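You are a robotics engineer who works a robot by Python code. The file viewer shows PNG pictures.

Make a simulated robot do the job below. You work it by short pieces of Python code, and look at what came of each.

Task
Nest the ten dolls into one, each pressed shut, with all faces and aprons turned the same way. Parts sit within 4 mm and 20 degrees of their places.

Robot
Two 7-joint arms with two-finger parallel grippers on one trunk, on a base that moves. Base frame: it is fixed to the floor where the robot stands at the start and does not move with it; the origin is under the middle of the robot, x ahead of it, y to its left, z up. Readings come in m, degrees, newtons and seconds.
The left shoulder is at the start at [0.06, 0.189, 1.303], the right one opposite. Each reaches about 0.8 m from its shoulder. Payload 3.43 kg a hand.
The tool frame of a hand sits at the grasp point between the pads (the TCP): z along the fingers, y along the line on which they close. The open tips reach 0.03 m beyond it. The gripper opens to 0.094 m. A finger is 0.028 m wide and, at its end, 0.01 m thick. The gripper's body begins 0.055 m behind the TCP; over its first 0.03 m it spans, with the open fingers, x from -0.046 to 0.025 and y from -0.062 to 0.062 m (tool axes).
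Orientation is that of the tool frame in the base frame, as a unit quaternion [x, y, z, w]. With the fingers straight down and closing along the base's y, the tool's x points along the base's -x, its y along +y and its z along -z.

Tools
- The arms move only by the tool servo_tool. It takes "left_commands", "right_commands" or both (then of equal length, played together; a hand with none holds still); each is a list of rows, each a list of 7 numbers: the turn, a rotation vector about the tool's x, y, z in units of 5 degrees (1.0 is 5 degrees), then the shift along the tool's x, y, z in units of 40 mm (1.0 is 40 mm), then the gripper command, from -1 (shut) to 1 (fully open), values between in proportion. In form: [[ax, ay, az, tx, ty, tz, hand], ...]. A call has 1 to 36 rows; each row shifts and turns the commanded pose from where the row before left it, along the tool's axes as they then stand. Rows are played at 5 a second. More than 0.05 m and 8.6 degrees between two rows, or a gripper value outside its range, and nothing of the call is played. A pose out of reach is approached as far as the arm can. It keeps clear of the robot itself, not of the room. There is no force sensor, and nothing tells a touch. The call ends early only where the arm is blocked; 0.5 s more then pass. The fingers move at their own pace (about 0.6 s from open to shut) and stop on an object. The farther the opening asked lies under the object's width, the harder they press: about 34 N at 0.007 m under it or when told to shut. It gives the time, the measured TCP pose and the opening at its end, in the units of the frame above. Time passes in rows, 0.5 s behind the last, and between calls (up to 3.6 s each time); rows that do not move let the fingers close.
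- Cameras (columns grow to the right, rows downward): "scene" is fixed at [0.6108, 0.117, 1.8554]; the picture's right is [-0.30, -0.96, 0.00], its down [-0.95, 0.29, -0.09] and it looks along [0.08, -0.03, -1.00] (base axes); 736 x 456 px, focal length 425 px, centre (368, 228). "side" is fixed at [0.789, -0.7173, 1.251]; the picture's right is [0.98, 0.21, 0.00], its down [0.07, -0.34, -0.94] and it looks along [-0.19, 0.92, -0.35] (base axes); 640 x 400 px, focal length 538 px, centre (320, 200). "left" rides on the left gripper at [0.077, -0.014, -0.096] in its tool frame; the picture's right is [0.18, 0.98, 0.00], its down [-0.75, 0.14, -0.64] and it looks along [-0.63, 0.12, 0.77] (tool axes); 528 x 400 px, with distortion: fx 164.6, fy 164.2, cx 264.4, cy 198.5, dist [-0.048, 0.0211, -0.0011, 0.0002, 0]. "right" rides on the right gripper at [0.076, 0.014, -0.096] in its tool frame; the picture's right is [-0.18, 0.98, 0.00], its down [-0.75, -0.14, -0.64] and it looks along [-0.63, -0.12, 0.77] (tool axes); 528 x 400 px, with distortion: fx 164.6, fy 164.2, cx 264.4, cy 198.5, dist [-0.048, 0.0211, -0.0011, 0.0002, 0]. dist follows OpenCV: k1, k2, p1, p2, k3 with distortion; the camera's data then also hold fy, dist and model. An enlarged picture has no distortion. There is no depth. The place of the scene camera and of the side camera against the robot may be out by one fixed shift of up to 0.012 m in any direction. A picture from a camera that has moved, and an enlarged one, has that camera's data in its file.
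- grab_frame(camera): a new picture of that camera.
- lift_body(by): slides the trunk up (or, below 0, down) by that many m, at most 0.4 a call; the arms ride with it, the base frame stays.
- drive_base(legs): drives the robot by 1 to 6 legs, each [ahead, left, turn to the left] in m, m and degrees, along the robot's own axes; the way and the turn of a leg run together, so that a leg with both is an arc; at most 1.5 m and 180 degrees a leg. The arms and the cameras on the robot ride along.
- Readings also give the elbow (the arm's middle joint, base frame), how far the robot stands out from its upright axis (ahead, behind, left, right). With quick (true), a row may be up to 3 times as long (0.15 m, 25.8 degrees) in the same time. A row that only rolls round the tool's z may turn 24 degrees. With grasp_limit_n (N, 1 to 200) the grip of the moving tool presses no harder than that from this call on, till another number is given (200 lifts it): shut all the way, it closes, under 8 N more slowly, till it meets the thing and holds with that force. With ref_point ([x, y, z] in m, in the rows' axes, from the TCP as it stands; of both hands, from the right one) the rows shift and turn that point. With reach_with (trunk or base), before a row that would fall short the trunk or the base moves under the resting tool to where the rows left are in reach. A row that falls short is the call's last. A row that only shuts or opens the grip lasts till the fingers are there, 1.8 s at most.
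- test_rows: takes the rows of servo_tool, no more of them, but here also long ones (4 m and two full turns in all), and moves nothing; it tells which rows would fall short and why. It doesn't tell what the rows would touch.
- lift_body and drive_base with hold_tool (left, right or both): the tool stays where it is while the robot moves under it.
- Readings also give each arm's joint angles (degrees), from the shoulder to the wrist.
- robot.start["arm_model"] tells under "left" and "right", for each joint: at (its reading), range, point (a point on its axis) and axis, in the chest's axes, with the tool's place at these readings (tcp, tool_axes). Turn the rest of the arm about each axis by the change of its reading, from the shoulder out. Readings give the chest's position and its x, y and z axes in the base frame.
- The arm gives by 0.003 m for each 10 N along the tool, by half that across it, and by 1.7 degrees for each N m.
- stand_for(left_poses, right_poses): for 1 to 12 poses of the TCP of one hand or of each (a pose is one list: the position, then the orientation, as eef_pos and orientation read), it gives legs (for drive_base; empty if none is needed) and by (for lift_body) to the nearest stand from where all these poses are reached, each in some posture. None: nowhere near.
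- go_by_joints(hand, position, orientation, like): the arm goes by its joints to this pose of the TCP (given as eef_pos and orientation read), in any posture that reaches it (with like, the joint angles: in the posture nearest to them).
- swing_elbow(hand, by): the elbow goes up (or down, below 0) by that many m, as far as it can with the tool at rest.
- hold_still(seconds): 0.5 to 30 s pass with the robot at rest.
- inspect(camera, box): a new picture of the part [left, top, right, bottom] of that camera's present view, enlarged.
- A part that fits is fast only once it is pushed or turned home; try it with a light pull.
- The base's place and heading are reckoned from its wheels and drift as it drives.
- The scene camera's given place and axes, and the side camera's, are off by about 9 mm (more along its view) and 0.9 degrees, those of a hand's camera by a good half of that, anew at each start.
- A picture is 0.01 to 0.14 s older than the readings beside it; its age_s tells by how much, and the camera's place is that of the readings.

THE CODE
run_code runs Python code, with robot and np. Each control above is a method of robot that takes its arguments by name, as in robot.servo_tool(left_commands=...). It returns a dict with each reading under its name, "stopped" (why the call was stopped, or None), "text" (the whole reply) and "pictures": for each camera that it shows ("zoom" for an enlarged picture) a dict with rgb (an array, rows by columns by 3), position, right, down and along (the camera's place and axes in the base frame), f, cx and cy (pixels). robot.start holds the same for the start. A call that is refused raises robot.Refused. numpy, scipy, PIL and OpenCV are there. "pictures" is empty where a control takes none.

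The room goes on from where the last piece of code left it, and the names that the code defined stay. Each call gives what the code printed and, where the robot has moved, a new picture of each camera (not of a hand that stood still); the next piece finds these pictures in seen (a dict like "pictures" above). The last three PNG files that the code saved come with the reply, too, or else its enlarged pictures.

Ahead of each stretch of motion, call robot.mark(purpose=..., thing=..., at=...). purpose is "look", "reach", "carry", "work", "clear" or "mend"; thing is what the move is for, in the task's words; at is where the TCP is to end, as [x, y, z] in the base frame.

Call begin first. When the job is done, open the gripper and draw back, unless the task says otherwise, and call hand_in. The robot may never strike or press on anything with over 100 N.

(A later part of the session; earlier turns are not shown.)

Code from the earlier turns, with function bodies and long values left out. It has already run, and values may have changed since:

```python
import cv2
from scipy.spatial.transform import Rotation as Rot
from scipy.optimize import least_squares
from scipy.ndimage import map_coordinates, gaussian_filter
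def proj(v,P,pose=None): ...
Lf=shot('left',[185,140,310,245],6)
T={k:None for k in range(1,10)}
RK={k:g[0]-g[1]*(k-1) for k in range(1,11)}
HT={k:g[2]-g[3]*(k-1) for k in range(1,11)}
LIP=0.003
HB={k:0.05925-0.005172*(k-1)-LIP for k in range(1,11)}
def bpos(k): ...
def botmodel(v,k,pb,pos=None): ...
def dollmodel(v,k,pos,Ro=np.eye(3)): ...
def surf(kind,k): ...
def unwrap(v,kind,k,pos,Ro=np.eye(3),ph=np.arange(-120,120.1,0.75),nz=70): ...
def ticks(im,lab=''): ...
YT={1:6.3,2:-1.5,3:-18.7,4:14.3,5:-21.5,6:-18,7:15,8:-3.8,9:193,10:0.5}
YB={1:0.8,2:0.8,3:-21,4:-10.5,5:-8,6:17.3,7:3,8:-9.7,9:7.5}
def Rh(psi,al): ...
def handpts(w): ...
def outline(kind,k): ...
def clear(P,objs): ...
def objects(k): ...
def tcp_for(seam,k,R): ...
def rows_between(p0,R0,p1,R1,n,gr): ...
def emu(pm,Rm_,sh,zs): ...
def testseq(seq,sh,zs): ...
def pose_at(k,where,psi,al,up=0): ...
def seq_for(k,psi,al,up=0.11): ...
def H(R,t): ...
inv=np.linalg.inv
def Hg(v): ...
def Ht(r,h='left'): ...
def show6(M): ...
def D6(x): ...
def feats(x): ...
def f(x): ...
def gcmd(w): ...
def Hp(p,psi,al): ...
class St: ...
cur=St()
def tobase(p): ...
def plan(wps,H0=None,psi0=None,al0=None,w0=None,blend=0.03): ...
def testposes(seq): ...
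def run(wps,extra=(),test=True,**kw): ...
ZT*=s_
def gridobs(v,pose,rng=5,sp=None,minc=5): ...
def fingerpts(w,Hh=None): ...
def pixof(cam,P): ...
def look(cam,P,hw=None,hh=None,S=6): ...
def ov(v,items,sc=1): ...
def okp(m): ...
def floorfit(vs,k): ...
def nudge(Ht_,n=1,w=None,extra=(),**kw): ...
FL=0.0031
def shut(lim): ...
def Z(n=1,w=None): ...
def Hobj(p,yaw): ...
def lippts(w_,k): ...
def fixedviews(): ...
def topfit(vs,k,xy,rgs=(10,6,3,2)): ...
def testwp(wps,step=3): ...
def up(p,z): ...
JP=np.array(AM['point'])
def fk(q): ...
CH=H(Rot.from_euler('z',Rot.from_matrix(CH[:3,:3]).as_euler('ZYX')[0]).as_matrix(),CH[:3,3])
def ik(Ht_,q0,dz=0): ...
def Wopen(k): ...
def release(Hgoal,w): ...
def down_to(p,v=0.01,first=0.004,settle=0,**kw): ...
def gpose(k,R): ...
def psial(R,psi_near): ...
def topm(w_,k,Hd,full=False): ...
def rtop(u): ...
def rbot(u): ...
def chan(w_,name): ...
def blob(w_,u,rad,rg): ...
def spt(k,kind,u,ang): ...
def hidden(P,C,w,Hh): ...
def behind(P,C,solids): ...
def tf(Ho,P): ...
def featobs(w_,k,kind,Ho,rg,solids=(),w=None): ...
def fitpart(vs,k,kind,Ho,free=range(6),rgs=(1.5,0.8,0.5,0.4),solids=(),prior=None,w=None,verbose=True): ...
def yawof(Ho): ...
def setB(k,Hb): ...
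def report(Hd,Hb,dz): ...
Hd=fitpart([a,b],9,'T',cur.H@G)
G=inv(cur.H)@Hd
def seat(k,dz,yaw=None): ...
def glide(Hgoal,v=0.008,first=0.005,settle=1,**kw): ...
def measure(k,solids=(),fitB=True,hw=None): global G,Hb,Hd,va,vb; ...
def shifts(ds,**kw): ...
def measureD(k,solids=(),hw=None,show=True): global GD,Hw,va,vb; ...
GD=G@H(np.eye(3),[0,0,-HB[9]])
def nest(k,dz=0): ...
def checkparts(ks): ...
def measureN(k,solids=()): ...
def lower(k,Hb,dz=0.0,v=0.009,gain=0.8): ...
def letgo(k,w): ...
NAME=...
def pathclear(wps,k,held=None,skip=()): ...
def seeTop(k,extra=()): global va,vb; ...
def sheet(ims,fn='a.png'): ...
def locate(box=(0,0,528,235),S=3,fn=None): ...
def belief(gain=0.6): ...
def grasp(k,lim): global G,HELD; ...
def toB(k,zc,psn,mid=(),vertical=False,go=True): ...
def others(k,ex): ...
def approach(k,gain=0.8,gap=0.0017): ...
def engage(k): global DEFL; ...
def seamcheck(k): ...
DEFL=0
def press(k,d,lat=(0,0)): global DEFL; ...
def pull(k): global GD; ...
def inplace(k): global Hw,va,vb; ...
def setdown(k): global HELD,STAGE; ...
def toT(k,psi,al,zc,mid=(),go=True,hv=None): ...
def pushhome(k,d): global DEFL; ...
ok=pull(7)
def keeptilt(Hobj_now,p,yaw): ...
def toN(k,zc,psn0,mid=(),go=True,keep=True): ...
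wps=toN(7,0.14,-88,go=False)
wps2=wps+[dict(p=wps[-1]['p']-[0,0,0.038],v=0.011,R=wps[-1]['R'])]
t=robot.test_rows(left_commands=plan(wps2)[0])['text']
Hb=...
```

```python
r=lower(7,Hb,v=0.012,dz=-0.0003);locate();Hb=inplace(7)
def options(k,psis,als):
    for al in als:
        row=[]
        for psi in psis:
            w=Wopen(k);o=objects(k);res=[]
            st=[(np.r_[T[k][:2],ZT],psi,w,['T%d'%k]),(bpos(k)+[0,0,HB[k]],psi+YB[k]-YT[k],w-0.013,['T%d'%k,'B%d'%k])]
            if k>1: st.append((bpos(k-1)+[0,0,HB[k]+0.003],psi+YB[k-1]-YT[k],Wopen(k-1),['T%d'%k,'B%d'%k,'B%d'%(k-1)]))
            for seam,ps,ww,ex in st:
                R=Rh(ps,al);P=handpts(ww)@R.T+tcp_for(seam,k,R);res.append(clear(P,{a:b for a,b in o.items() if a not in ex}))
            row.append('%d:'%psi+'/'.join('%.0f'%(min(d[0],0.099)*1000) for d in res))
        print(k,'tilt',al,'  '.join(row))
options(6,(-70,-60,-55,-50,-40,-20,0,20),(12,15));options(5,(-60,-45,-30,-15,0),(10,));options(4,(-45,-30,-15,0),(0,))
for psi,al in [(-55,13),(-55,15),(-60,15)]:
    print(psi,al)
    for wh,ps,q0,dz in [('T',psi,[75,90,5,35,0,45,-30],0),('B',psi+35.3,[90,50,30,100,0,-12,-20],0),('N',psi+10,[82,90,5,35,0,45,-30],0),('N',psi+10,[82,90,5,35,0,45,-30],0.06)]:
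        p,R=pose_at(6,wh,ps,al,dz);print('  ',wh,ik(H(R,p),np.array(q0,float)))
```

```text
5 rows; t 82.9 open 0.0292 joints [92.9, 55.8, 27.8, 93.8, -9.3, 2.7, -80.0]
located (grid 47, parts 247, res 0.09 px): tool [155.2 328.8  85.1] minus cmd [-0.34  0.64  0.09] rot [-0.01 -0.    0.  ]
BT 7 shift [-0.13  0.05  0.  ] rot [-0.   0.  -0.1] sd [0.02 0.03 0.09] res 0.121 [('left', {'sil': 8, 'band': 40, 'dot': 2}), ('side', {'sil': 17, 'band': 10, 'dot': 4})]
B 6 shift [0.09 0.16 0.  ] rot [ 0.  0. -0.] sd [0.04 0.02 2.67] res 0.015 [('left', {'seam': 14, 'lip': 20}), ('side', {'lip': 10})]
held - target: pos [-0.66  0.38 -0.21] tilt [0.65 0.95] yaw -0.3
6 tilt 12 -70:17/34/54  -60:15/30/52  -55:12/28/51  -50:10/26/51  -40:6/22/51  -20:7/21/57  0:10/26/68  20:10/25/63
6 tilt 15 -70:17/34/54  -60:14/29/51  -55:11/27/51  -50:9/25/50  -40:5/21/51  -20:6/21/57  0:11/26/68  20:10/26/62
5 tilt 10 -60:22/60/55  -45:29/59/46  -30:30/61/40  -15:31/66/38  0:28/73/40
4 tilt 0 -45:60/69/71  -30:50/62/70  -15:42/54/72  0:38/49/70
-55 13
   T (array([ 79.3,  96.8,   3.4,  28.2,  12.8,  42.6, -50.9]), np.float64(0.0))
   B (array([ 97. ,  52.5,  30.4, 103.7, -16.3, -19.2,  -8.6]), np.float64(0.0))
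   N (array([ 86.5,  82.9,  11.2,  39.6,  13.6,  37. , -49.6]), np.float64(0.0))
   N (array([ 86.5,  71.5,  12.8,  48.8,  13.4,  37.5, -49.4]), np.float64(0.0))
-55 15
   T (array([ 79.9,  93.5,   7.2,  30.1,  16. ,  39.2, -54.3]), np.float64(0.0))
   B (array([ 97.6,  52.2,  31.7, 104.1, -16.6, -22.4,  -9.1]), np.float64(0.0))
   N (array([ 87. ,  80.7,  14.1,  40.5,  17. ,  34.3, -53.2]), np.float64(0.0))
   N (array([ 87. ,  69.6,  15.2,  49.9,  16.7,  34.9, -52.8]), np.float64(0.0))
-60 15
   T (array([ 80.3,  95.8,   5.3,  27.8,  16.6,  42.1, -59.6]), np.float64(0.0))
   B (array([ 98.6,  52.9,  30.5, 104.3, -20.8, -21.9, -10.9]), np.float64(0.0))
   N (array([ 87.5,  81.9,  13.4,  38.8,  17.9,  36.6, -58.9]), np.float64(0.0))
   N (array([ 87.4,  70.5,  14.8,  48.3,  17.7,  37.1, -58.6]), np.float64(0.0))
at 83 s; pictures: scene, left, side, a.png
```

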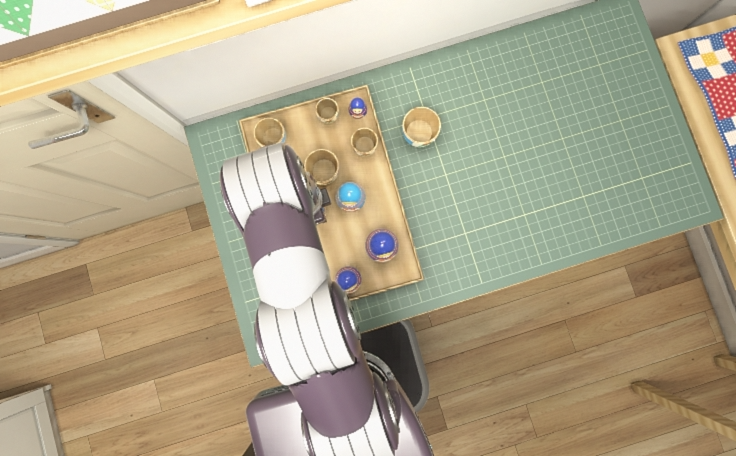

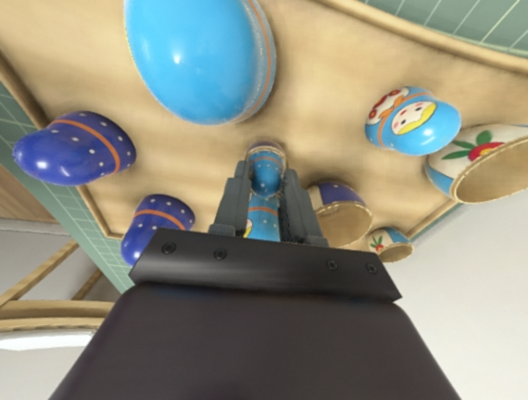

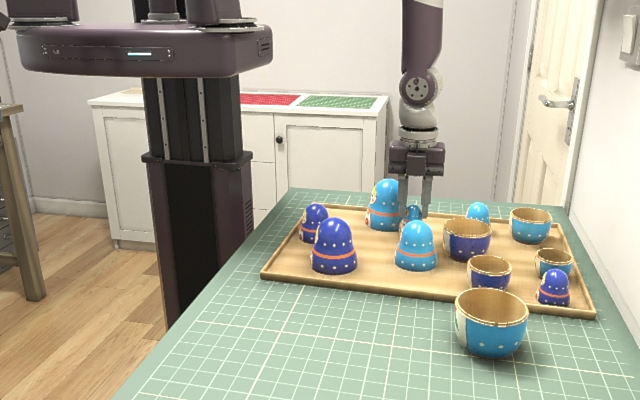

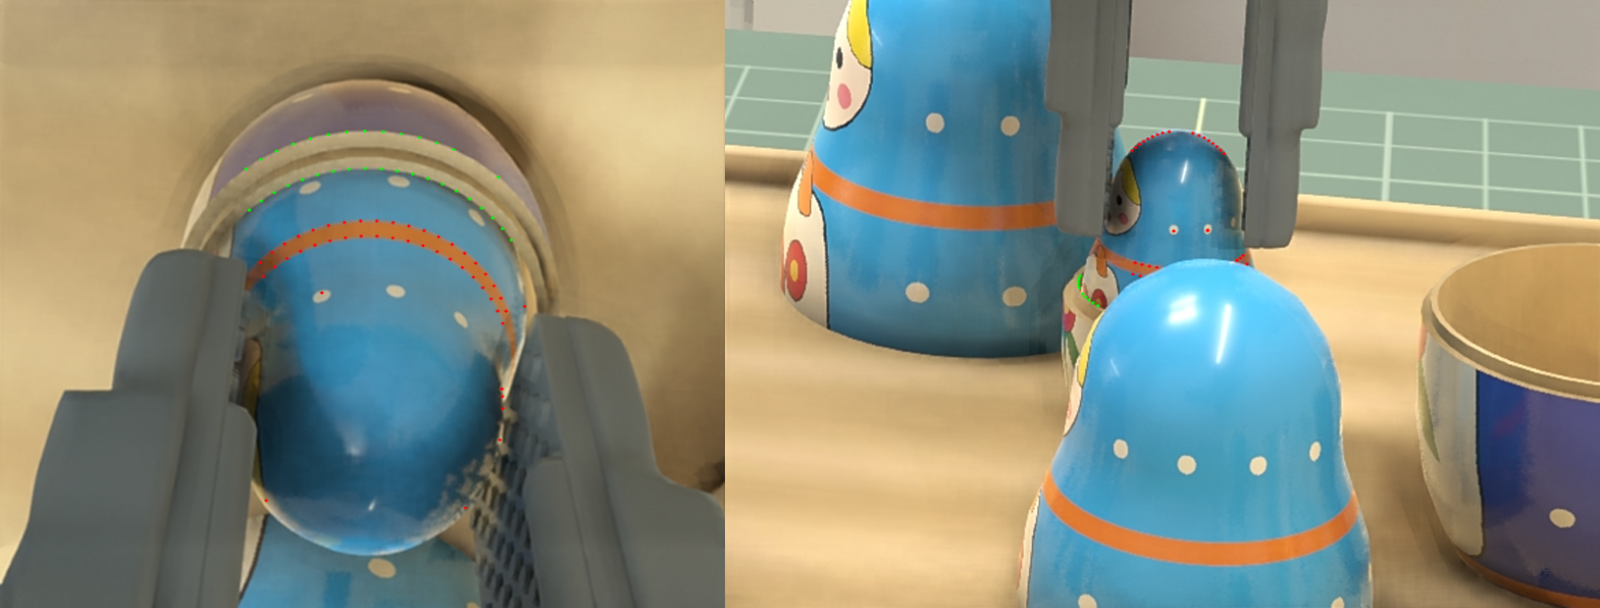

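```python
setdown(7)
SH=(CH@np.r_[JP[1],1])[:2]
def azof(p): return np.degrees(np.arctan2(p[1]-SH[1],p[0]-SH[0]))
pg,_=pose_at(6,'T',-56,13);p0=cur.H[:3,3];m=p0+(pg-p0)*0.35
mid=[dict(p=up(m,0.15),psi=-77,al=0)]
wps=toT(6,-56,13,0.15,mid=mid,go=False)
wps2=wps+[dict(p=pg,v=0.013)];t=robot.test_rows(left_commands=plan(wps2)[0])['text'];print(t)
if 'every row' in t: toT(6,-56,13,0.15,mid=mid)
```

```text
t 83.9 opening 0.0489
least room 24 mm at B5, row 14 of 14
room to the set doll 9.6 mm
every row is in reach
least room 24 mm at B5, row 14 of 14
room to the set doll 9.6 mm
15 rows; t 87.2 open 0.0489 joints [79.4, 91.0, -0.3, 41.1, 14.5, 39.3, -53.8] chest z 1.3059 reading-cmd [ 1.4841  1.7476 -0.2651]
located (grid 618, parts 0, res 0.02 px): tool [371.6 164.   91.5] minus cmd [ 1.8   0.2  -0.87] rot [-0.26 -0.08  0.01]
T 6 shift [ 0.12 -0.02  0.  ] rot [ 0.   0.  -0.5] sd [0.02 0.03 0.1 ] res 0.061 [('left', {'sil': 50, 'dot': 4}), ('side', {'sil': 36, 'band': 44, 'dot': 14})]
BT 7 shift [-0.55  0.    0.82] rot [ 0.   0.  -0.3] sd [0.04 0.04 0.35] res 0.049 [('side', {'sil': 45, 'band': 12, 'dot': 4})]
at 87 s; pictures: scene, left, side, a.png
```

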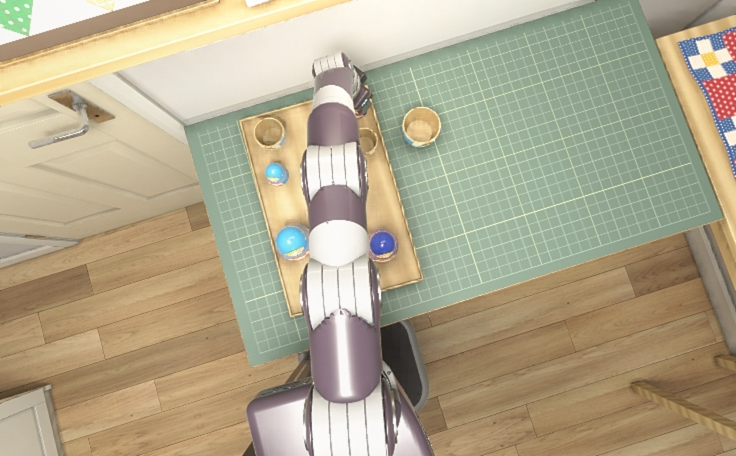

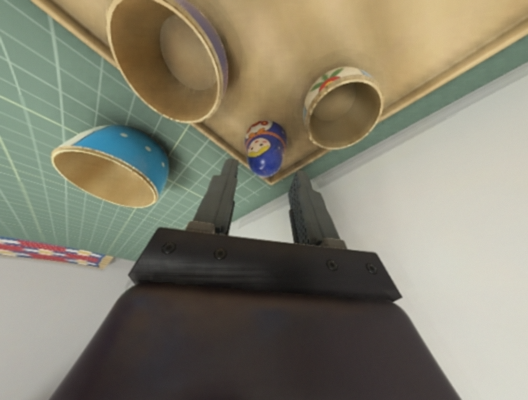

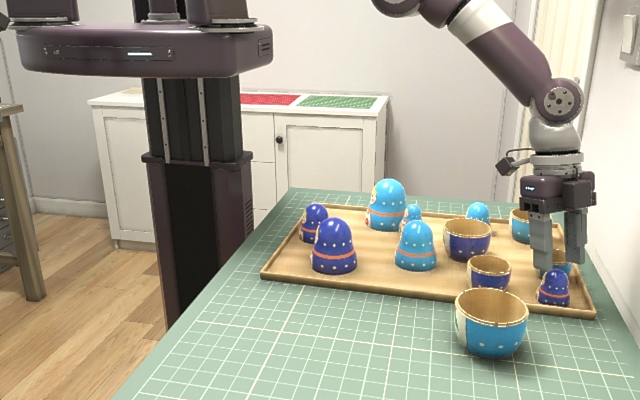

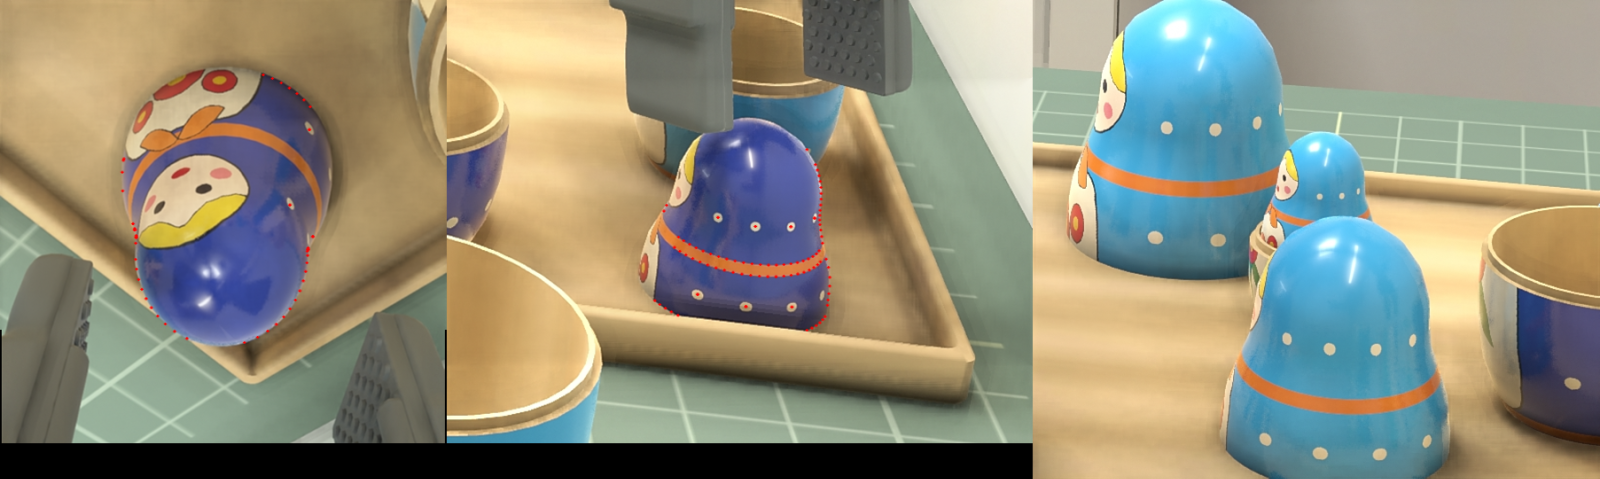

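```python
def chan(w_,name):
    if name not in w_:
        im=w_['rgb'].astype(np.float32)
        w_[name]=gaussian_filter({'or':im[...,0]-im[...,2],'red':im[...,0],'dark':255-im[...,0],'grn':im[...,1],'ngrn':255-im[...,1],'pink':im[...,0]-im[...,1]}[name],0.7)
    return w_[name]
def blob(w_,u,rad,rg,name='red',strict=92):
    ch=chan(w_,name);R_=int(rg+3*rad+3);x,y=int(round(u[0])),int(round(u[1]))
    if x-R_<0 or y-R_<0 or x+R_>=ch.shape[1] or y+R_>=ch.shape[0]: return None
    p=ch[y-R_:y+R_+1,x-R_:x+R_+1];d=gaussian_filter(p,max(rad*0.6,0.5))-gaussian_filter(p,rad*1.8)
    yy,xx=np.mgrid[-R_:R_+1,-R_:R_+1];dm=np.where(np.hypot(xx+x-u[0],yy+y-u[1])<=rg,d,-1e9);iy,ix=np.unravel_index(dm.argmax(),d.shape)
    if d[iy,ix]<3 or d[iy,ix]<d[iy-1:iy+2,ix-1:ix+2].max(): return None
    rr=np.hypot(xx-xx[iy,ix],yy-yy[iy,ix]);ring=p[(rr>rad*1.3+1)&(rr<rad*2.0+2)];bg=np.median(ring) if strict>80 else np.percentile(ring,30);pk=p[iy,ix]
    if pk-bg<14 or np.percentile(ring,strict)>bg+0.55*(pk-bg): return None
    m=(p>bg+0.5*(pk-bg)).astype(np.uint8);n,lab=cv2.connectedComponents(m,connectivity=4);m=lab==lab[iy,ix]
    if rr[m].max()>rad*2.3+2: return None
    m=cv2.dilate(m.astype(np.uint8),np.ones((3,3),np.uint8))>0;wt=np.clip(p-(bg+0.3*(pk-bg)),0,0.4*(pk-bg))*m
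    return np.array([x+(wt*xx).sum()/wt.sum(),y+(wt*yy).sum()/wt.sum()])
FACE=[(15.5,0.66,0.065,'dark'),(-15.5,0.66,0.065,'dark'),(26,0.575,0.085,'pink'),(-26,0.575,0.085,'pink'),(0,0.53,0.07,'pink'),(23,0.10,0.06,'grn'),(-23,0.10,0.06,'grn')]
T1old=np.array([0.0813353,0.3799683])
src=[(va,6,T[6][:2]),(Lf,1,T1old),(Lf,3,T[3][:2]),(Lf,4,T[4][:2])]
new=[]
for an,u0,rr,nm in FACE:
    out=[]
    for w_,k,xy in src:
        Ho=Hobj(np.r_[xy,ZT],YT[k]);p=tf(Ho,spt(k,'T',u0,[an])[0][0]);ppm=w_['f']/np.linalg.norm(p-w_['pose'][1]);e=blob(w_,proj(w_,p),RK[k]*rr*ppm,RK[k]*0.1*ppm,nm,60)
        if e is not None:
            s=least_squares(lambda x:proj(w_,tf(Ho,spt(k,'T',x[0],[x[1]])[0][0]))-e,[u0,an]);out.append([k,s.x[1],s.x[0]])
    print(an,nm,np.round(out,3).tolist())
```

```text
15.5 dark [[6.0, 15.936, 0.65], [1.0, 15.991, 0.657], [3.0, 14.97, 0.658], [4.0, 14.781, 0.66]]
-15.5 dark [[6.0, -15.9, 0.649], [1.0, -16.047, 0.657], [3.0, -17.135, 0.657], [4.0, -16.978, 0.657]]
26 pink [[6.0, 25.991, 0.566], [3.0, 24.914, 0.577], [4.0, 24.717, 0.58]]
-26 pink [[6.0, -25.907, 0.566], [1.0, -25.76, 0.575], [3.0, -27.09, 0.575], [4.0, -27.08, 0.574]]
0 pink [[6.0, 0.244, 0.517], [1.0, 0.063, 0.525], [3.0, -1.088, 0.526], [4.0, -0.924, 0.526]]
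23 grn []
-23 grn []
at 87 s; pictures: none, as the robot has not moved
```

```python
FACE=[(16,0.653,0.065,'dark'),(-16,0.653,0.065,'dark'),(26,0.570,0.085,'pink'),(-26,0.570,0.085,'pink'),(0,0.521,0.07,'pink')]
YT[3]-=1.1;YT[4]-=1.1
_fo=featobs
def featobs(w_,k,kind,Ho,rg,solids=(),w=None):
    out=_fo(w_,k,kind,Ho,rg,solids,w)
    if 'T' in kind:
        C=w_['pose'][1];ww=cur.r['left_opening'] if w is None else w;Hq=Ho@H(np.eye(3),[0,0,HB[k] if kind=='BT' else 0]);Hi=inv(Ho)
        for an,u0,rr,nm in FACE:
            P,N=spt(k,'T',u0,[an]);P=tf(Hq,P);d=C-P[0];cs=(Ho[:3,:3]@N[0])@d/np.linalg.norm(d);ppm=w_['f']/np.linalg.norm(d)
            if cs>0.35 and not hidden(P,C,ww,cur.H)[0] and not behind(P,C,solids)[0]:
                e=blob(w_,proj(w_,P[0]),max(1.2,RK[k]*rr*ppm),max(2,min(rg/1000,RK[k]*0.12)*ppm),nm,60)
                if e is not None:
                    for n_ in np.eye(2): out.append((tf(Hi,P[0]),e,n_,1.2/(ppm/1000),'face'))
    return out
grasp(6,30)
tb=seat(6,0);pb=tb[:3,3];p0=cur.H[:3,3]
def at_r(a,b,r_):
    ts=np.linspace(0,1,400);P=a+(b-a)*ts[:,None];return P[np.argmin(np.abs(np.hypot(*(P[:,:2]-SH).T)-r_))]
def crossing(a,b,z,rs): return [dict(p=up(m,z),psi=azof(m)) for m in (at_r(a,b,r_) for r_ in rs)]
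for rs in [(0.47,0.37),(0.45,0.37),(0.49,0.38)]:
    mid=crossing(p0,pb,0.155,rs);wps=toB(6,0.15,-20,mid=mid,go=False)
    wps2=wps+[dict(p=pb,v=0.011,R=tb[:3,:3])];print(rs,robot.test_rows(left_commands=plan(wps2)[0])['text'])
```

```text
4 rows; t 88.3 open 0.0489 joints [79.4, 100.2, -3.4, 32.3, 13.7, 42.0, -52.8]
located (grid 246, parts 0, res 0.03 px): tool [371.3 163.9  60.3] minus cmd [ 0.66 -0.11  0.96] rot [ 0.    0.04 -0.02]
head in tool [ 0.98 -1.11 30.76]
t 89.3 opening 0.0357 None
least room 15 mm at B5, row 0 of 17
(0.47, 0.37) every row is in reach
least room 15 mm at B5, row 0 of 17
(0.45, 0.37) every row is in reach
least room 15 mm at B5, row 0 of 17
(0.49, 0.38) every row is in reach
at 89 s; pictures: scene, left, side, 696_zoom.png, 697_zoom.png, 698_zoom.png
```

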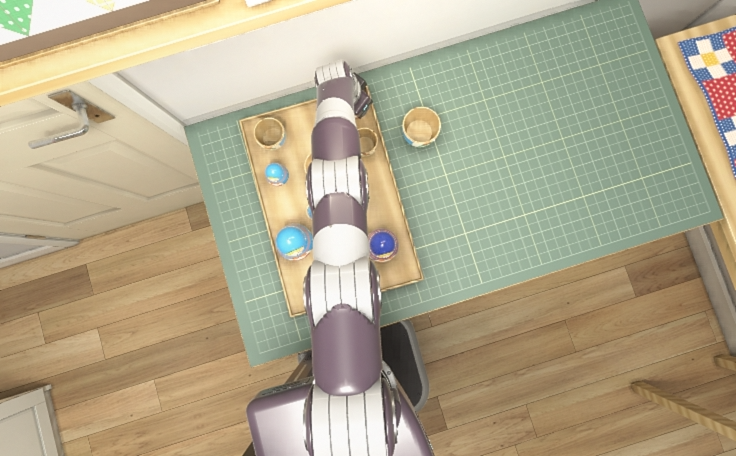

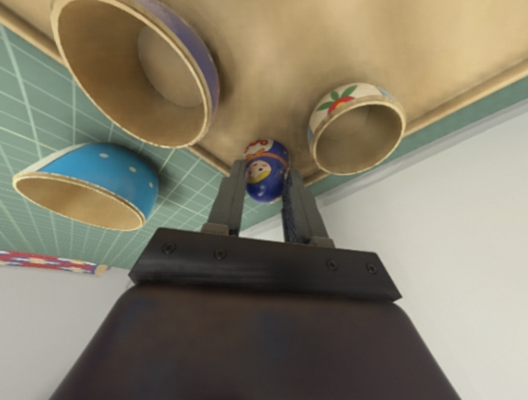

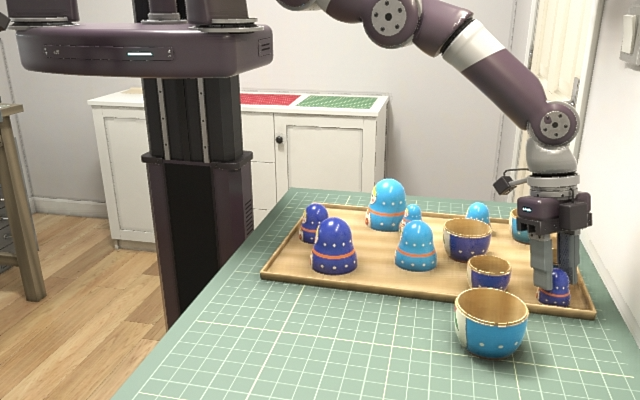

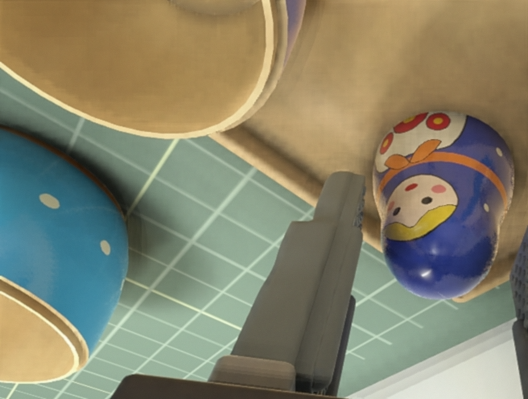

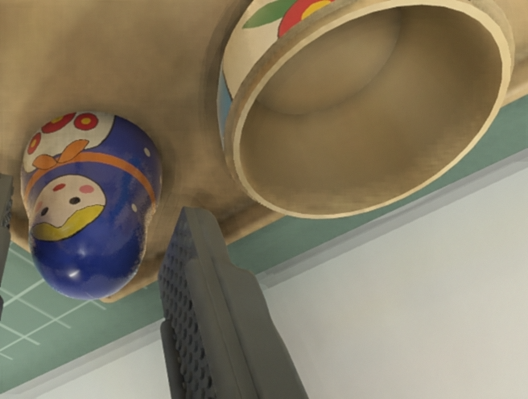

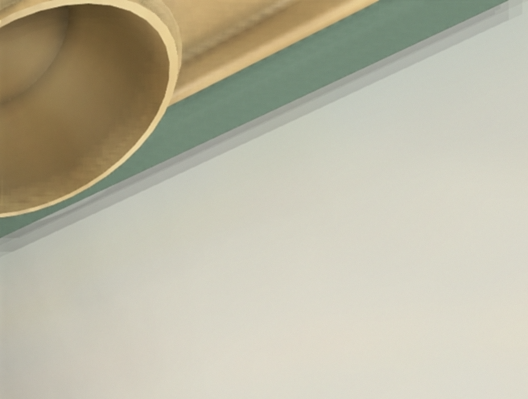

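```python
def inhand(k):
    global G,Hd
    locate();H0=cur.H@G;c=H0[:3,3]+[0,0,HT[k]*0.4]
    a=look('left',c,max(40,RK[k]*1900),max(30,RK[k]*1900));b=look('side',c,max(40,RK[k]*1100),max(30,RK[k]*1700))
    Hd=fitpart([a,b],k,'T',H0,solids=others(k,('T%d'%k,)));G=inv(cur.H)@Hd;print('tilt',np.degrees(Hd[:2,2]).round(2))
def toB(k,zc,psn,mid=(),keep=False,go=True):
    tb=keeptilt(cur.H@G,bpos(k)+[0,0,HB[k]],YB[k]) if keep else seat(k,0);pb=tb[:3,3];psb,alb=psial(tb[:3,:3],psn);p0=cur.H[:3,3];hov=FL+HB[k+1]+HT[k+1]-HB[k]+0.005
    wps=[dict(p=up(p0,zc),v=0.032)]+list(mid)+[dict(p=up(pb,max(zc,pb[2]+hov+0.015)),psi=psb,al=alb),dict(p=pb+[0,0,hov],v=0.016,R=tb[:3,:3])]
    c=pathclear(wps,k,('T',k,G),skip=('T%d'%k,'B%d'%k))
    an=np.linspace(0,6.28,36);ring=np.array([[r_*np.cos(t),r_*np.sin(t),0] for t in an for r_ in (RK[k],RK[k]-0.003)]);Hs=plan(wps)[1]
    c2=min(clear(tf(Hh@G,ring)*(1-f_)+f_*tf(H2@G,ring),{'D':('D',k+1,bpos(k)+[0,0,FL])})[0] for Hh,H2 in zip(Hs[:-1],Hs[1:]) for f_ in (0.25,0.5,0.75,1));print('rim to inner doll %.1f mm'%(c2*1000))
    if not go: return wps
    assert c>0.005 and c2>0.006
    robot.mark(purpose='carry',thing='top of the '+NAME[k],at=tobase(pb))
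    assert run(wps,extra=Z(1)) is not None
    locate();measure(k,solids=others(k,('T%d'%k,'B%d'%k)))
inhand(6)
pb=seat(6,0)[:3,3];mid=crossing(cur.H[:3,3],pb,0.158,(0.47,0.37))
toB(6,0.155,-20,mid=mid)
```

```text
located (grid 265, parts 0, res 0.02 px): tool [371.2 164.2  59.9] minus cmd [0.62 0.2  0.61] rot [ 0.11  0.15 -0.01]
T 6 shift [-0.19 -0.18  0.8 ] rot [-0.2  0.4  0.3] sd [0.03 0.05 0.03 0.1  0.06 0.07] res 0.047 [('left', {'sil': 18, 'band': 15, 'dot': 4, 'face': 10}), ('side', {'sil': 47, 'band': 42, 'dot': 14})]
tilt [0.48 0.14]
least room 14 mm at B5, row 0 of 18
rim to inner doll 14.5 mm
19 rows; t 93.2 open 0.0356 joints [96.6, 28.3, 56.9, 91.0, -31.2, -10.0, 6.3] chest z 1.3038 reading-cmd [-0.2685  0.7337 -0.3425]
located (grid 911, parts 0, res 0.04 px): tool [148.9 330.7 134.4] minus cmd [-0.62  0.3  -0.39] rot [ 0.17 -0.12  0.01]
T 6 shift [-0.14 -0.05  0.03] rot [-0.3 -0.   0.4] sd [0.04 0.05 0.02 0.09 0.09 0.1 ] res 0.035 [('left', {'sil': 35, 'band': 16, 'dot': 4, 'face': 6}), ('side', {'sil': 55, 'band': 36, 'dot': 10})]
B 6 shift [-0.08 -0.02  0.  ] rot [0. 0. 0.] sd [0.03 0.04 2.67] res 0.028 [('left', {'seam': 3, 'lip': 23}), ('side', {'lip': 10})]
held - target: pos [-0.57  0.43 44.09] tilt [-0.15  0.14] yaw 0.4
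at 93 s; pictures: scene, left, side, a.png
```

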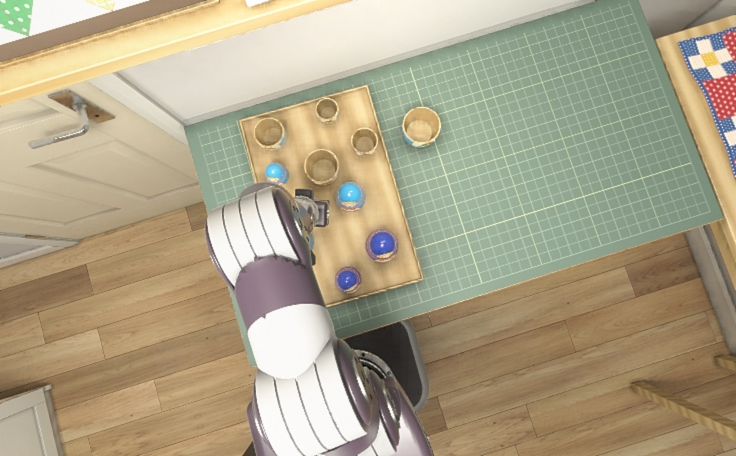

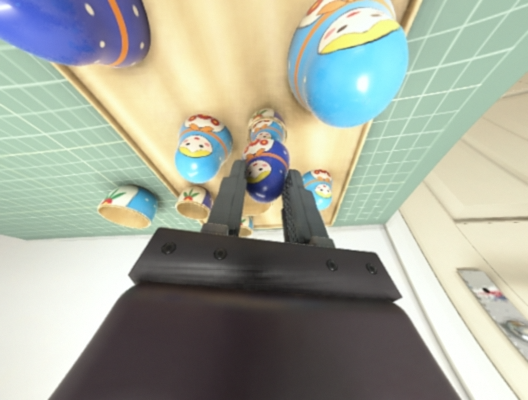

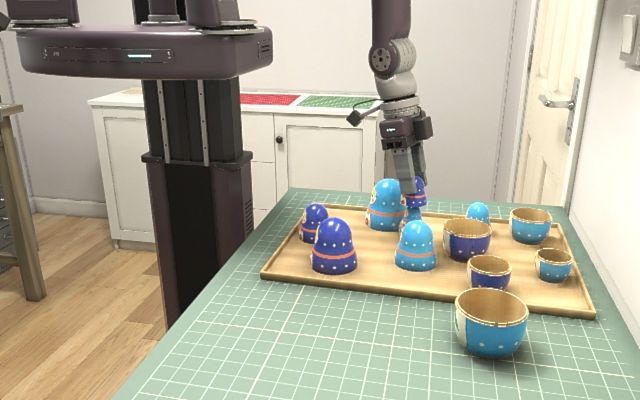

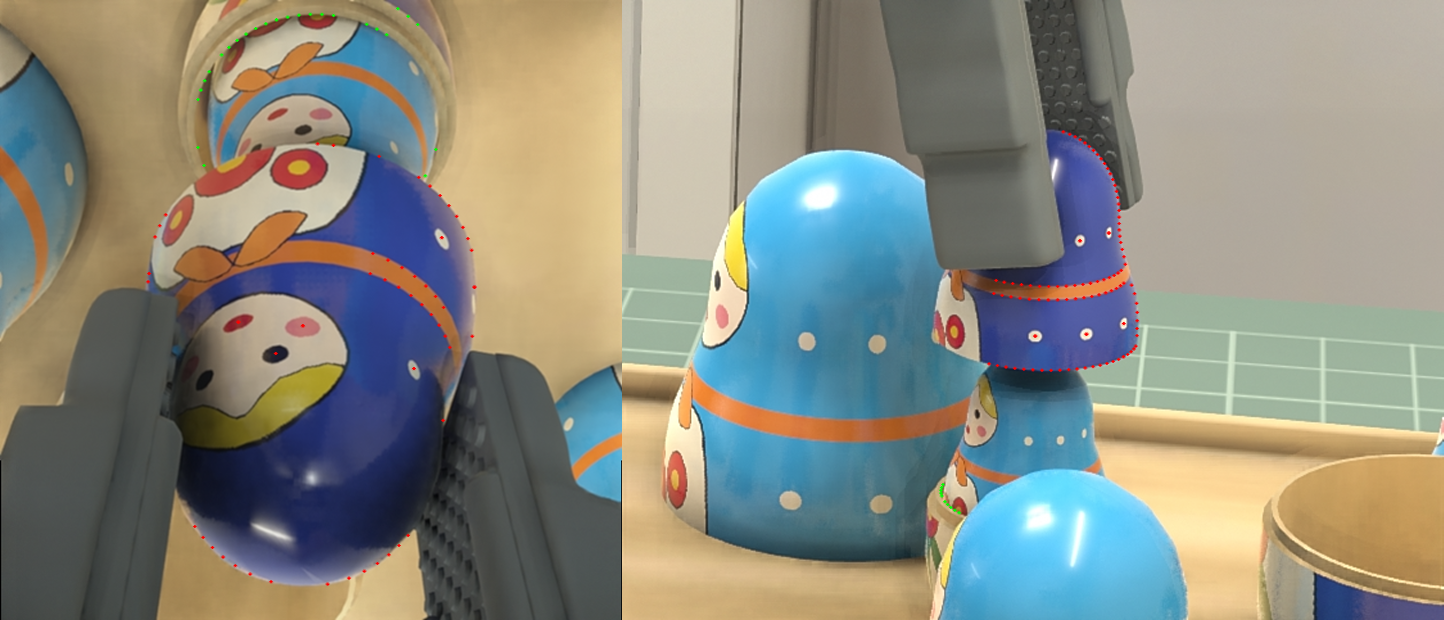

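```python
approach(6,gain=0.7,gap=0.001)
```

```text
5 rows; t 94.6 open 0.0356 joints [96.4, 34.4, 61.8, 81.7, -26.5, -11.5, 1.7]
located (grid 612, parts 0, res 0.04 px): tool [148.1 330.   93.5] minus cmd [-1.17 -0.4  -0.77] rot [ 0.   -0.02 -0.02]
T 6 shift [-0.35  0.05  0.22] rot [ 0.1 -0.1 -0.3] sd [0.08 0.05 0.03 0.09 0.13 0.14] res 0.046 [('left', {'sil': 27, 'band': 17, 'dot': 4, 'face': 6}), ('side', {'sil': 31, 'band': 37, 'dot': 4})]
B 6 shift [0.03 0.14 0.  ] rot [0. 0. 0.] sd [0.2  0.21 2.67] res 0.001 [('left', {'seam': 6})]
held - target: pos [-1.72 -0.4   3.45] tilt [-0.27  0.03] yaw 0.0
at 95 s; pictures: scene, left, side, a.png
```

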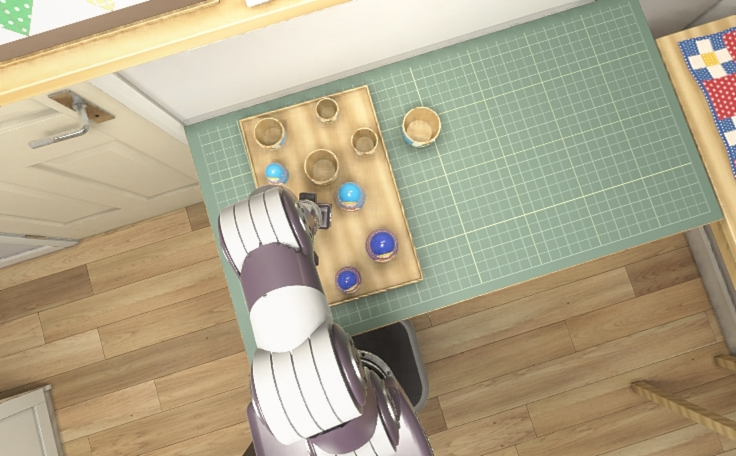

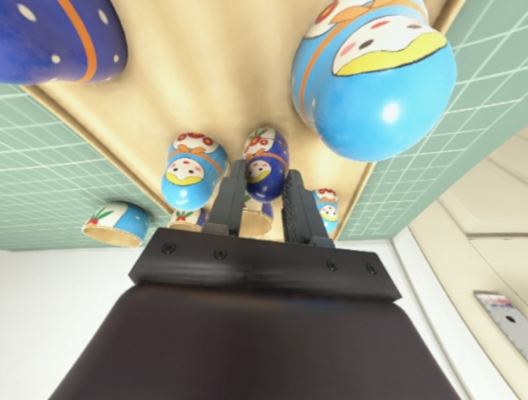

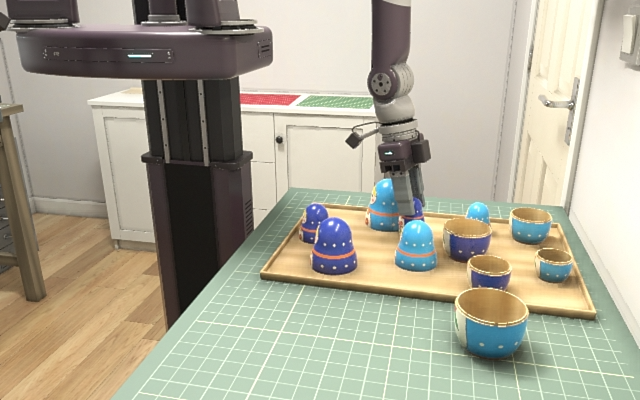

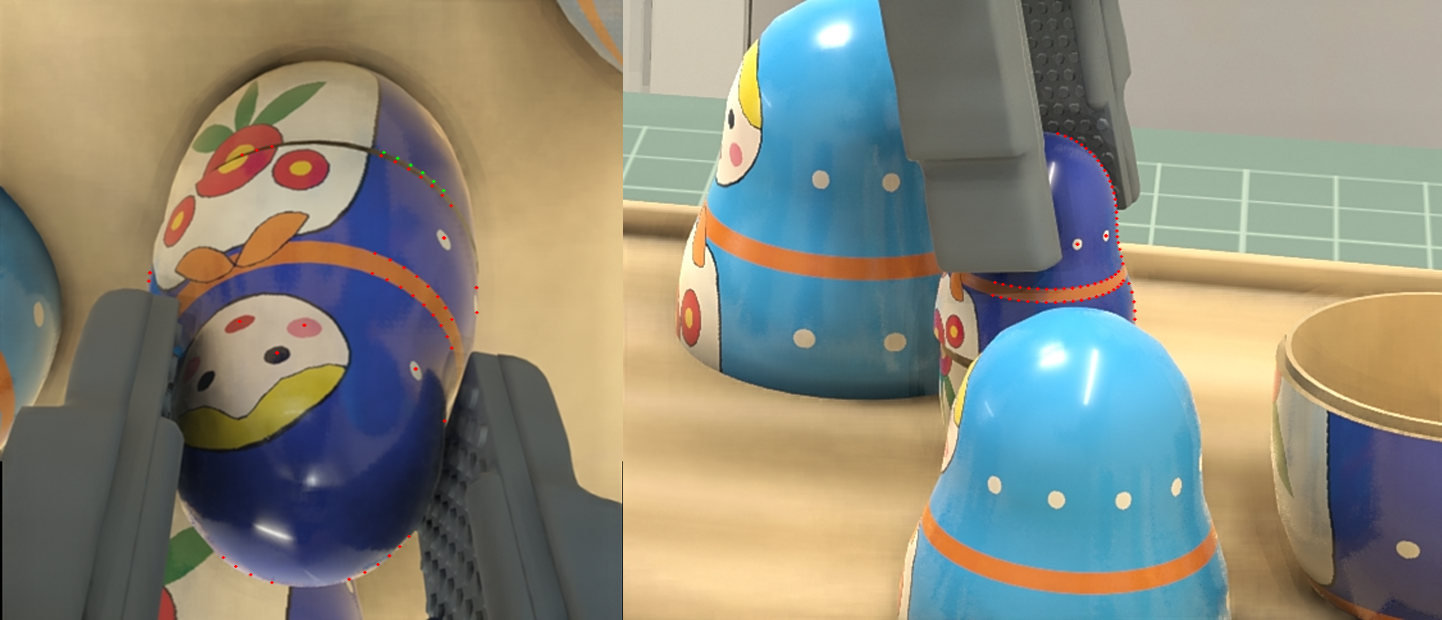

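```python
def engage(k):
    global DEFL
    e=bpos(k)+[0,0,HB[k]+0.0007]-Hd[:3,3];robot.mark(purpose='work',thing=NAME[k],at=tobase(cur.H[:3,3]+e))
    e+=belief(0.55);z=e[2]+0.0004
    shifts([[e[0],e[1],-0.0004],[0,0,z*0.5],[0,0,z*0.5]]);locate();DEFL=0;gap=seamcheck(k)
    return gap,bpos(k)[:2]-Hd[:2,3]
gap,e=engage(6);print(gap,e)
if np.linalg.norm(e)<0.0012 and gap<0.002: gap=press(6,0.0052+gap,e*0.7)
```

```text
3 rows; t 95.4 open 0.0356 joints [96.3, 35.0, 61.6, 81.2, -26.5, -11.4, 1.8]
located (grid 586, parts 0, res 0.04 px): tool [149.5 329.6  91.5] minus cmd [ 0.12 -0.58  0.78] rot [-0.   -0.    0.02]
T 6 shift [ 0.43  0.05 -0.27] rot [-0.  -0.   0.4] sd [0.07 0.06 0.03 0.12 0.13 0.12] res 0.034 [('left', {'sil': 20, 'band': 19, 'dot': 4, 'face': 6}), ('side', {'sil': 30, 'band': 30, 'dot': 4})]
B 6 shift [0.05 0.03 0.  ] rot [0. 0. 0.] sd [0.19 0.2  2.67] res 0.002 [('left', {'seam': 6})]
held - target: pos [-0.02 -0.74  1.21] tilt [-0.28  0.04] yaw 0.4
0.0012057497513417274 [-0.      0.0007]
3 rows; t 96.1 open 0.0356 joints [96.5, 35.5, 62.0, 80.5, -26.1, -11.9, 1.3]
located (grid 581, parts 0, res 0.04 px): tool [149.1 330.2  89.9] minus cmd [-0.38  0.11  4.82] rot [-0.1  -0.44 -0.  ]
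deflection 4.8 mm
T 6 shift [-0.2   0.17 -0.1 ] rot [0.2 0.5 0.1] sd [0.09 0.05 0.03 0.09 0.15 0.14] res 0.047 [('left', {'sil': 12, 'band': 19, 'dot': 4, 'face': 6}), ('side', {'sil': 29, 'band': 28, 'dot': 4})]
B 6 shift [1.44 0.12 0.  ] rot [ 0.  0. -0.] sd [0.33 2.67 2.67] res 0.0 [('side', {'sil': 1})]
held - target: pos [-1.59 -0.14 -0.43] tilt [-0.26 -0.09] yaw 0.6
at 96 s; pictures: scene, left, side, a.png
```

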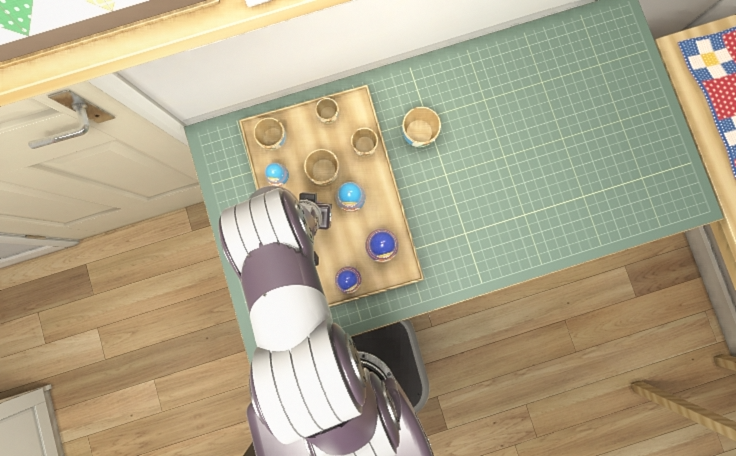

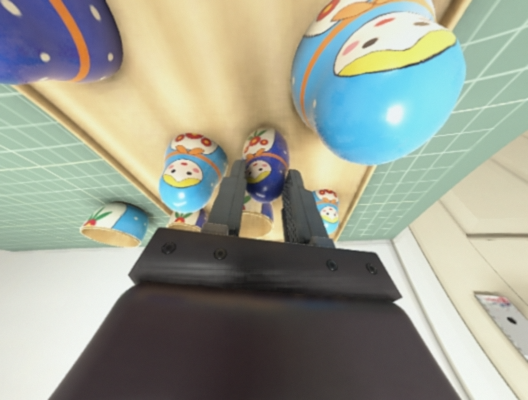

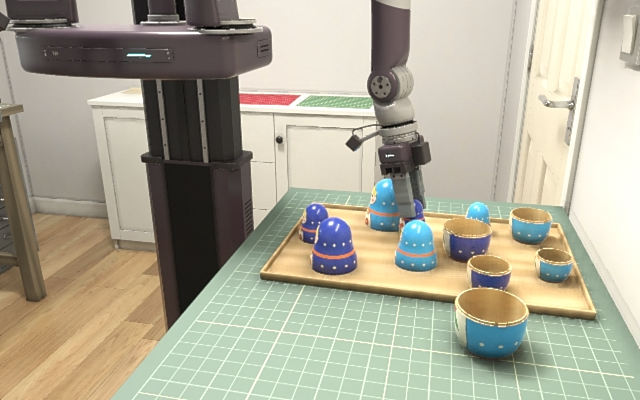

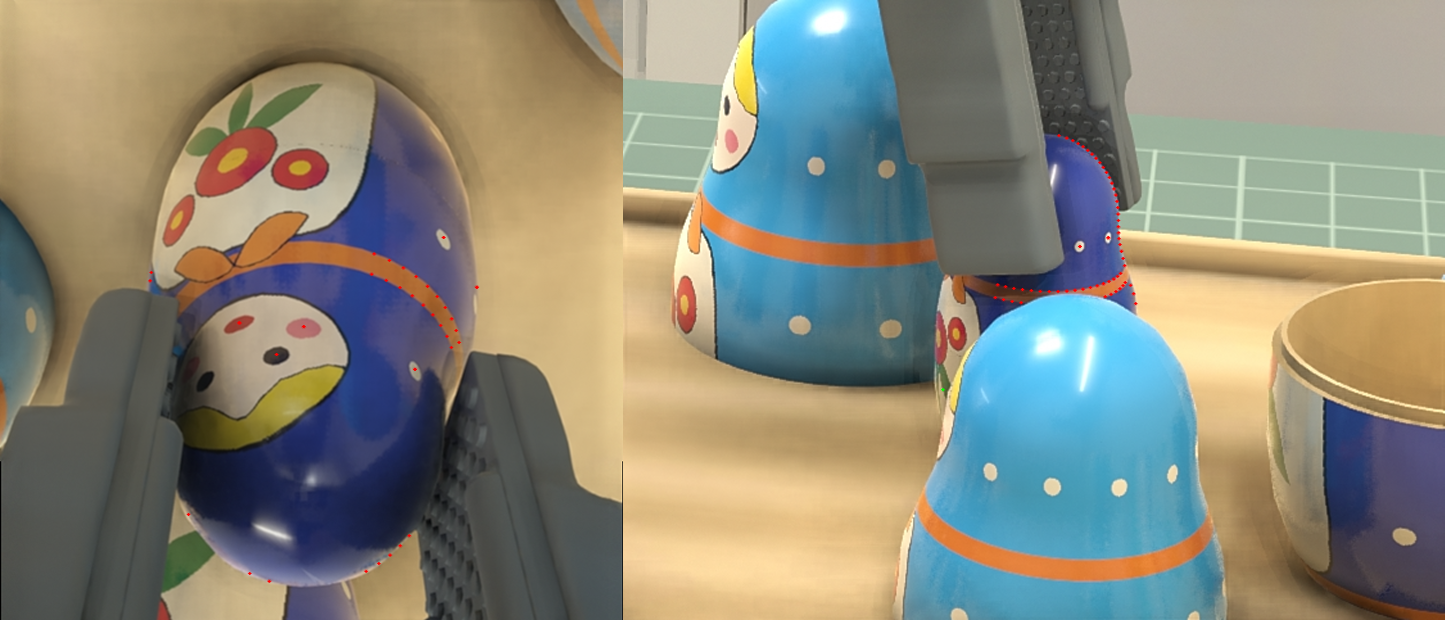

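```python
ok=pull(6);print(ok)
tn=keeptilt(Hw,bpos(5)+[0,0,FL],YB[5]);pn=tn[:3,3]
for rs in [(0.37,0.46),(0.36,0.45)]:
    mid=crossing(cur.H[:3,3],pn,0.17,rs);wps=toN(6,0.165,-45,mid=mid,go=False)
    wps2=wps+[dict(p=pn,v=0.012,R=tn[:3,:3])];print(rs,robot.test_rows(left_commands=plan(wps2)[0])['text'])
```

```text
3 rows; t 97.2 open 0.0356 joints [96.4, 32.6, 60.3, 84.6, -27.8, -11.0, 3.0]
located (grid 713, parts 0, res 0.04 px): tool [149.  330.1 105.9] minus cmd [-0.05 -0.12 -1.  ] rot [0.1  0.47 0.  ]
BT 6 shift [-0.14 -0.37  0.31] rot [-0.3 -0.1 -0.2] sd [0.08 0.11 0.03 0.11 0.08 0.11] res 0.035 [('left', {'sil': 19, 'band': 18, 'dot': 2, 'face': 6}), ('side', {'sil': 39, 'band': 37, 'dot': 10})]
B 6 shift [0.   0.   1.51] rot [0. 0. 0.] sd [0.1] res 0.045 [('left', {'sil': 2, 'seam': 5}), ('side', {'sil': 4, 'seam': 2})]
base above tray 17.3 features 13
False
least room 25 mm at B2, row 9 of 16
(0.37, 0.46) every row is in reach
least room 25 mm at B2, row 9 of 16
(0.36, 0.45) every row is in reach
at 97 s; pictures: scene, left, side, a.png
```

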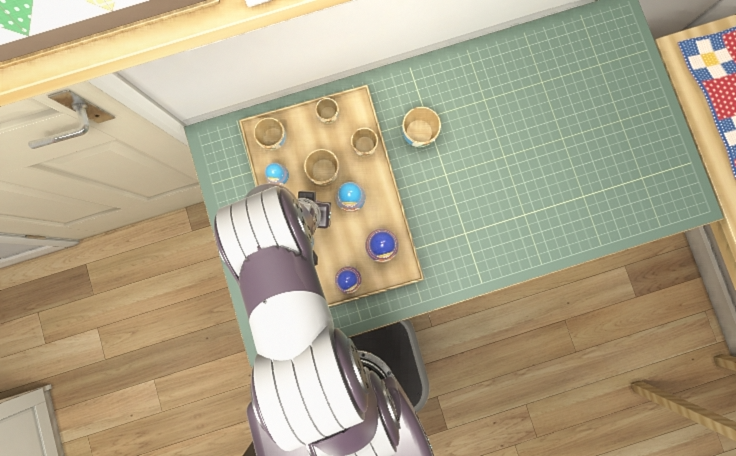

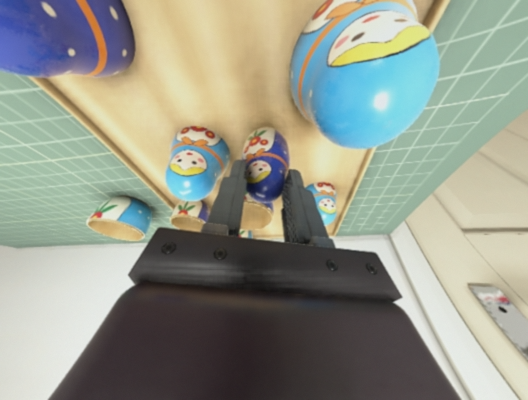

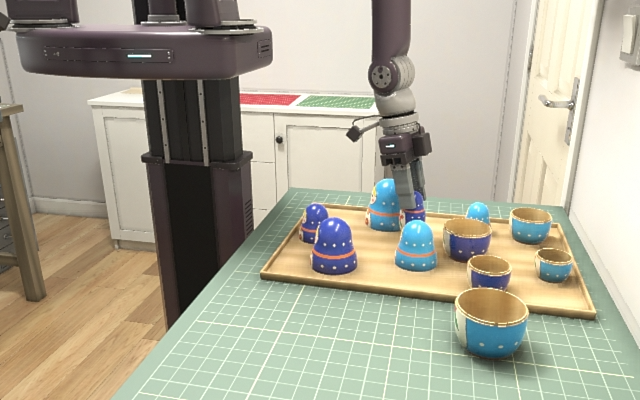

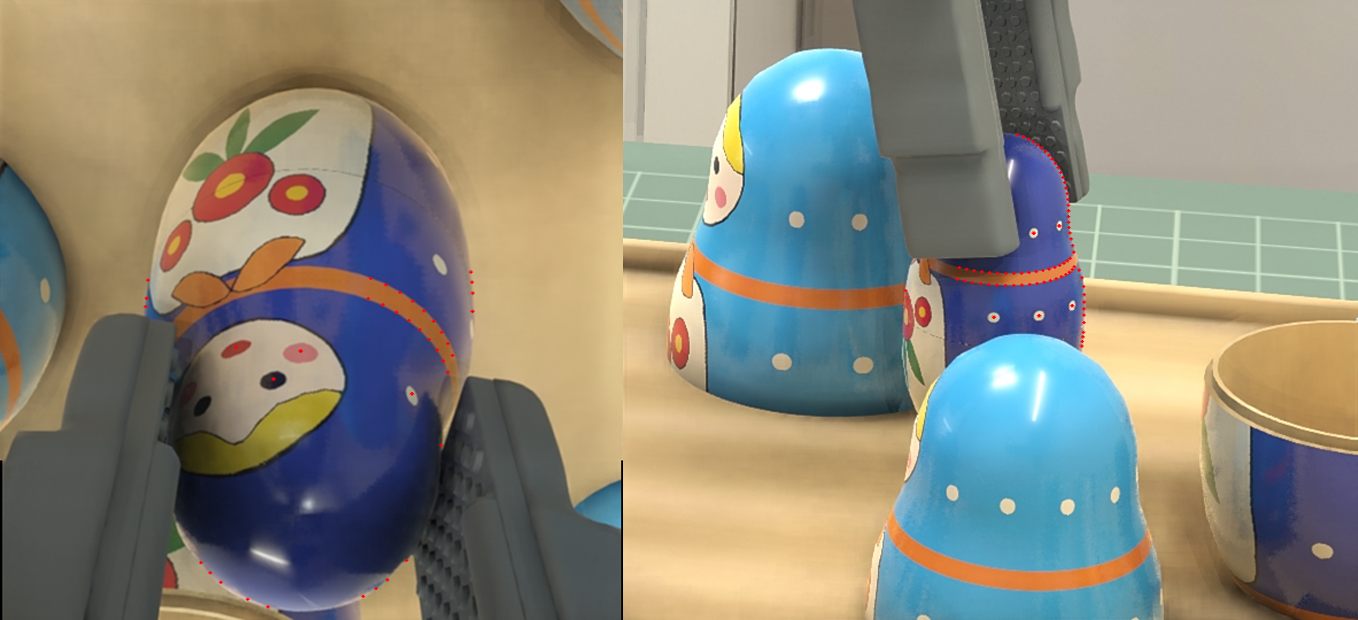

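```python
mid=crossing(cur.H[:3,3],pn,0.17,(0.37,0.46))
Hb=toN(6,0.165,-45,mid=mid)
```

```text
least room 25 mm at B2, row 9 of 16
17 rows; t 100.8 open 0.0356 joints [86.4, 81.6, -4.6, 59.7, 15.3, 33.4, -52.6] chest z 1.3064 reading-cmd [-0.6026  2.7671  1.63  ]
located (grid 796, parts 0, res 0.02 px): tool [379.3 236.4 138.6] minus cmd [0.01 0.32 2.44] rot [-0.2  -0.19 -0.02]
BT 6 shift [ 0.27 -0.2  -0.4 ] rot [-0.2 -0.  -0.1] sd [0.05 0.1  0.02 0.09 0.05 0.1 ] res 0.039 [('left', {'sil': 14, 'band': 16, 'dot': 4, 'face': 6}), ('side', {'sil': 36, 'band': 40, 'dot': 16})]
B 5 shift [-0.    0.08  0.  ] rot [0. 0. 0.] sd [0.02 0.04 2.67] res 0.07 [('left', {'sil': 1, 'seam': 6, 'lip': 33}), ('side', {'sil': 17, 'seam': 22, 'lip': 51})]
held - target: pos [ 0.56 -0.26 45.05] tilt [-0.09  0.46] yaw -0.2
at 101 s; pictures: scene, left, side, a.png
```

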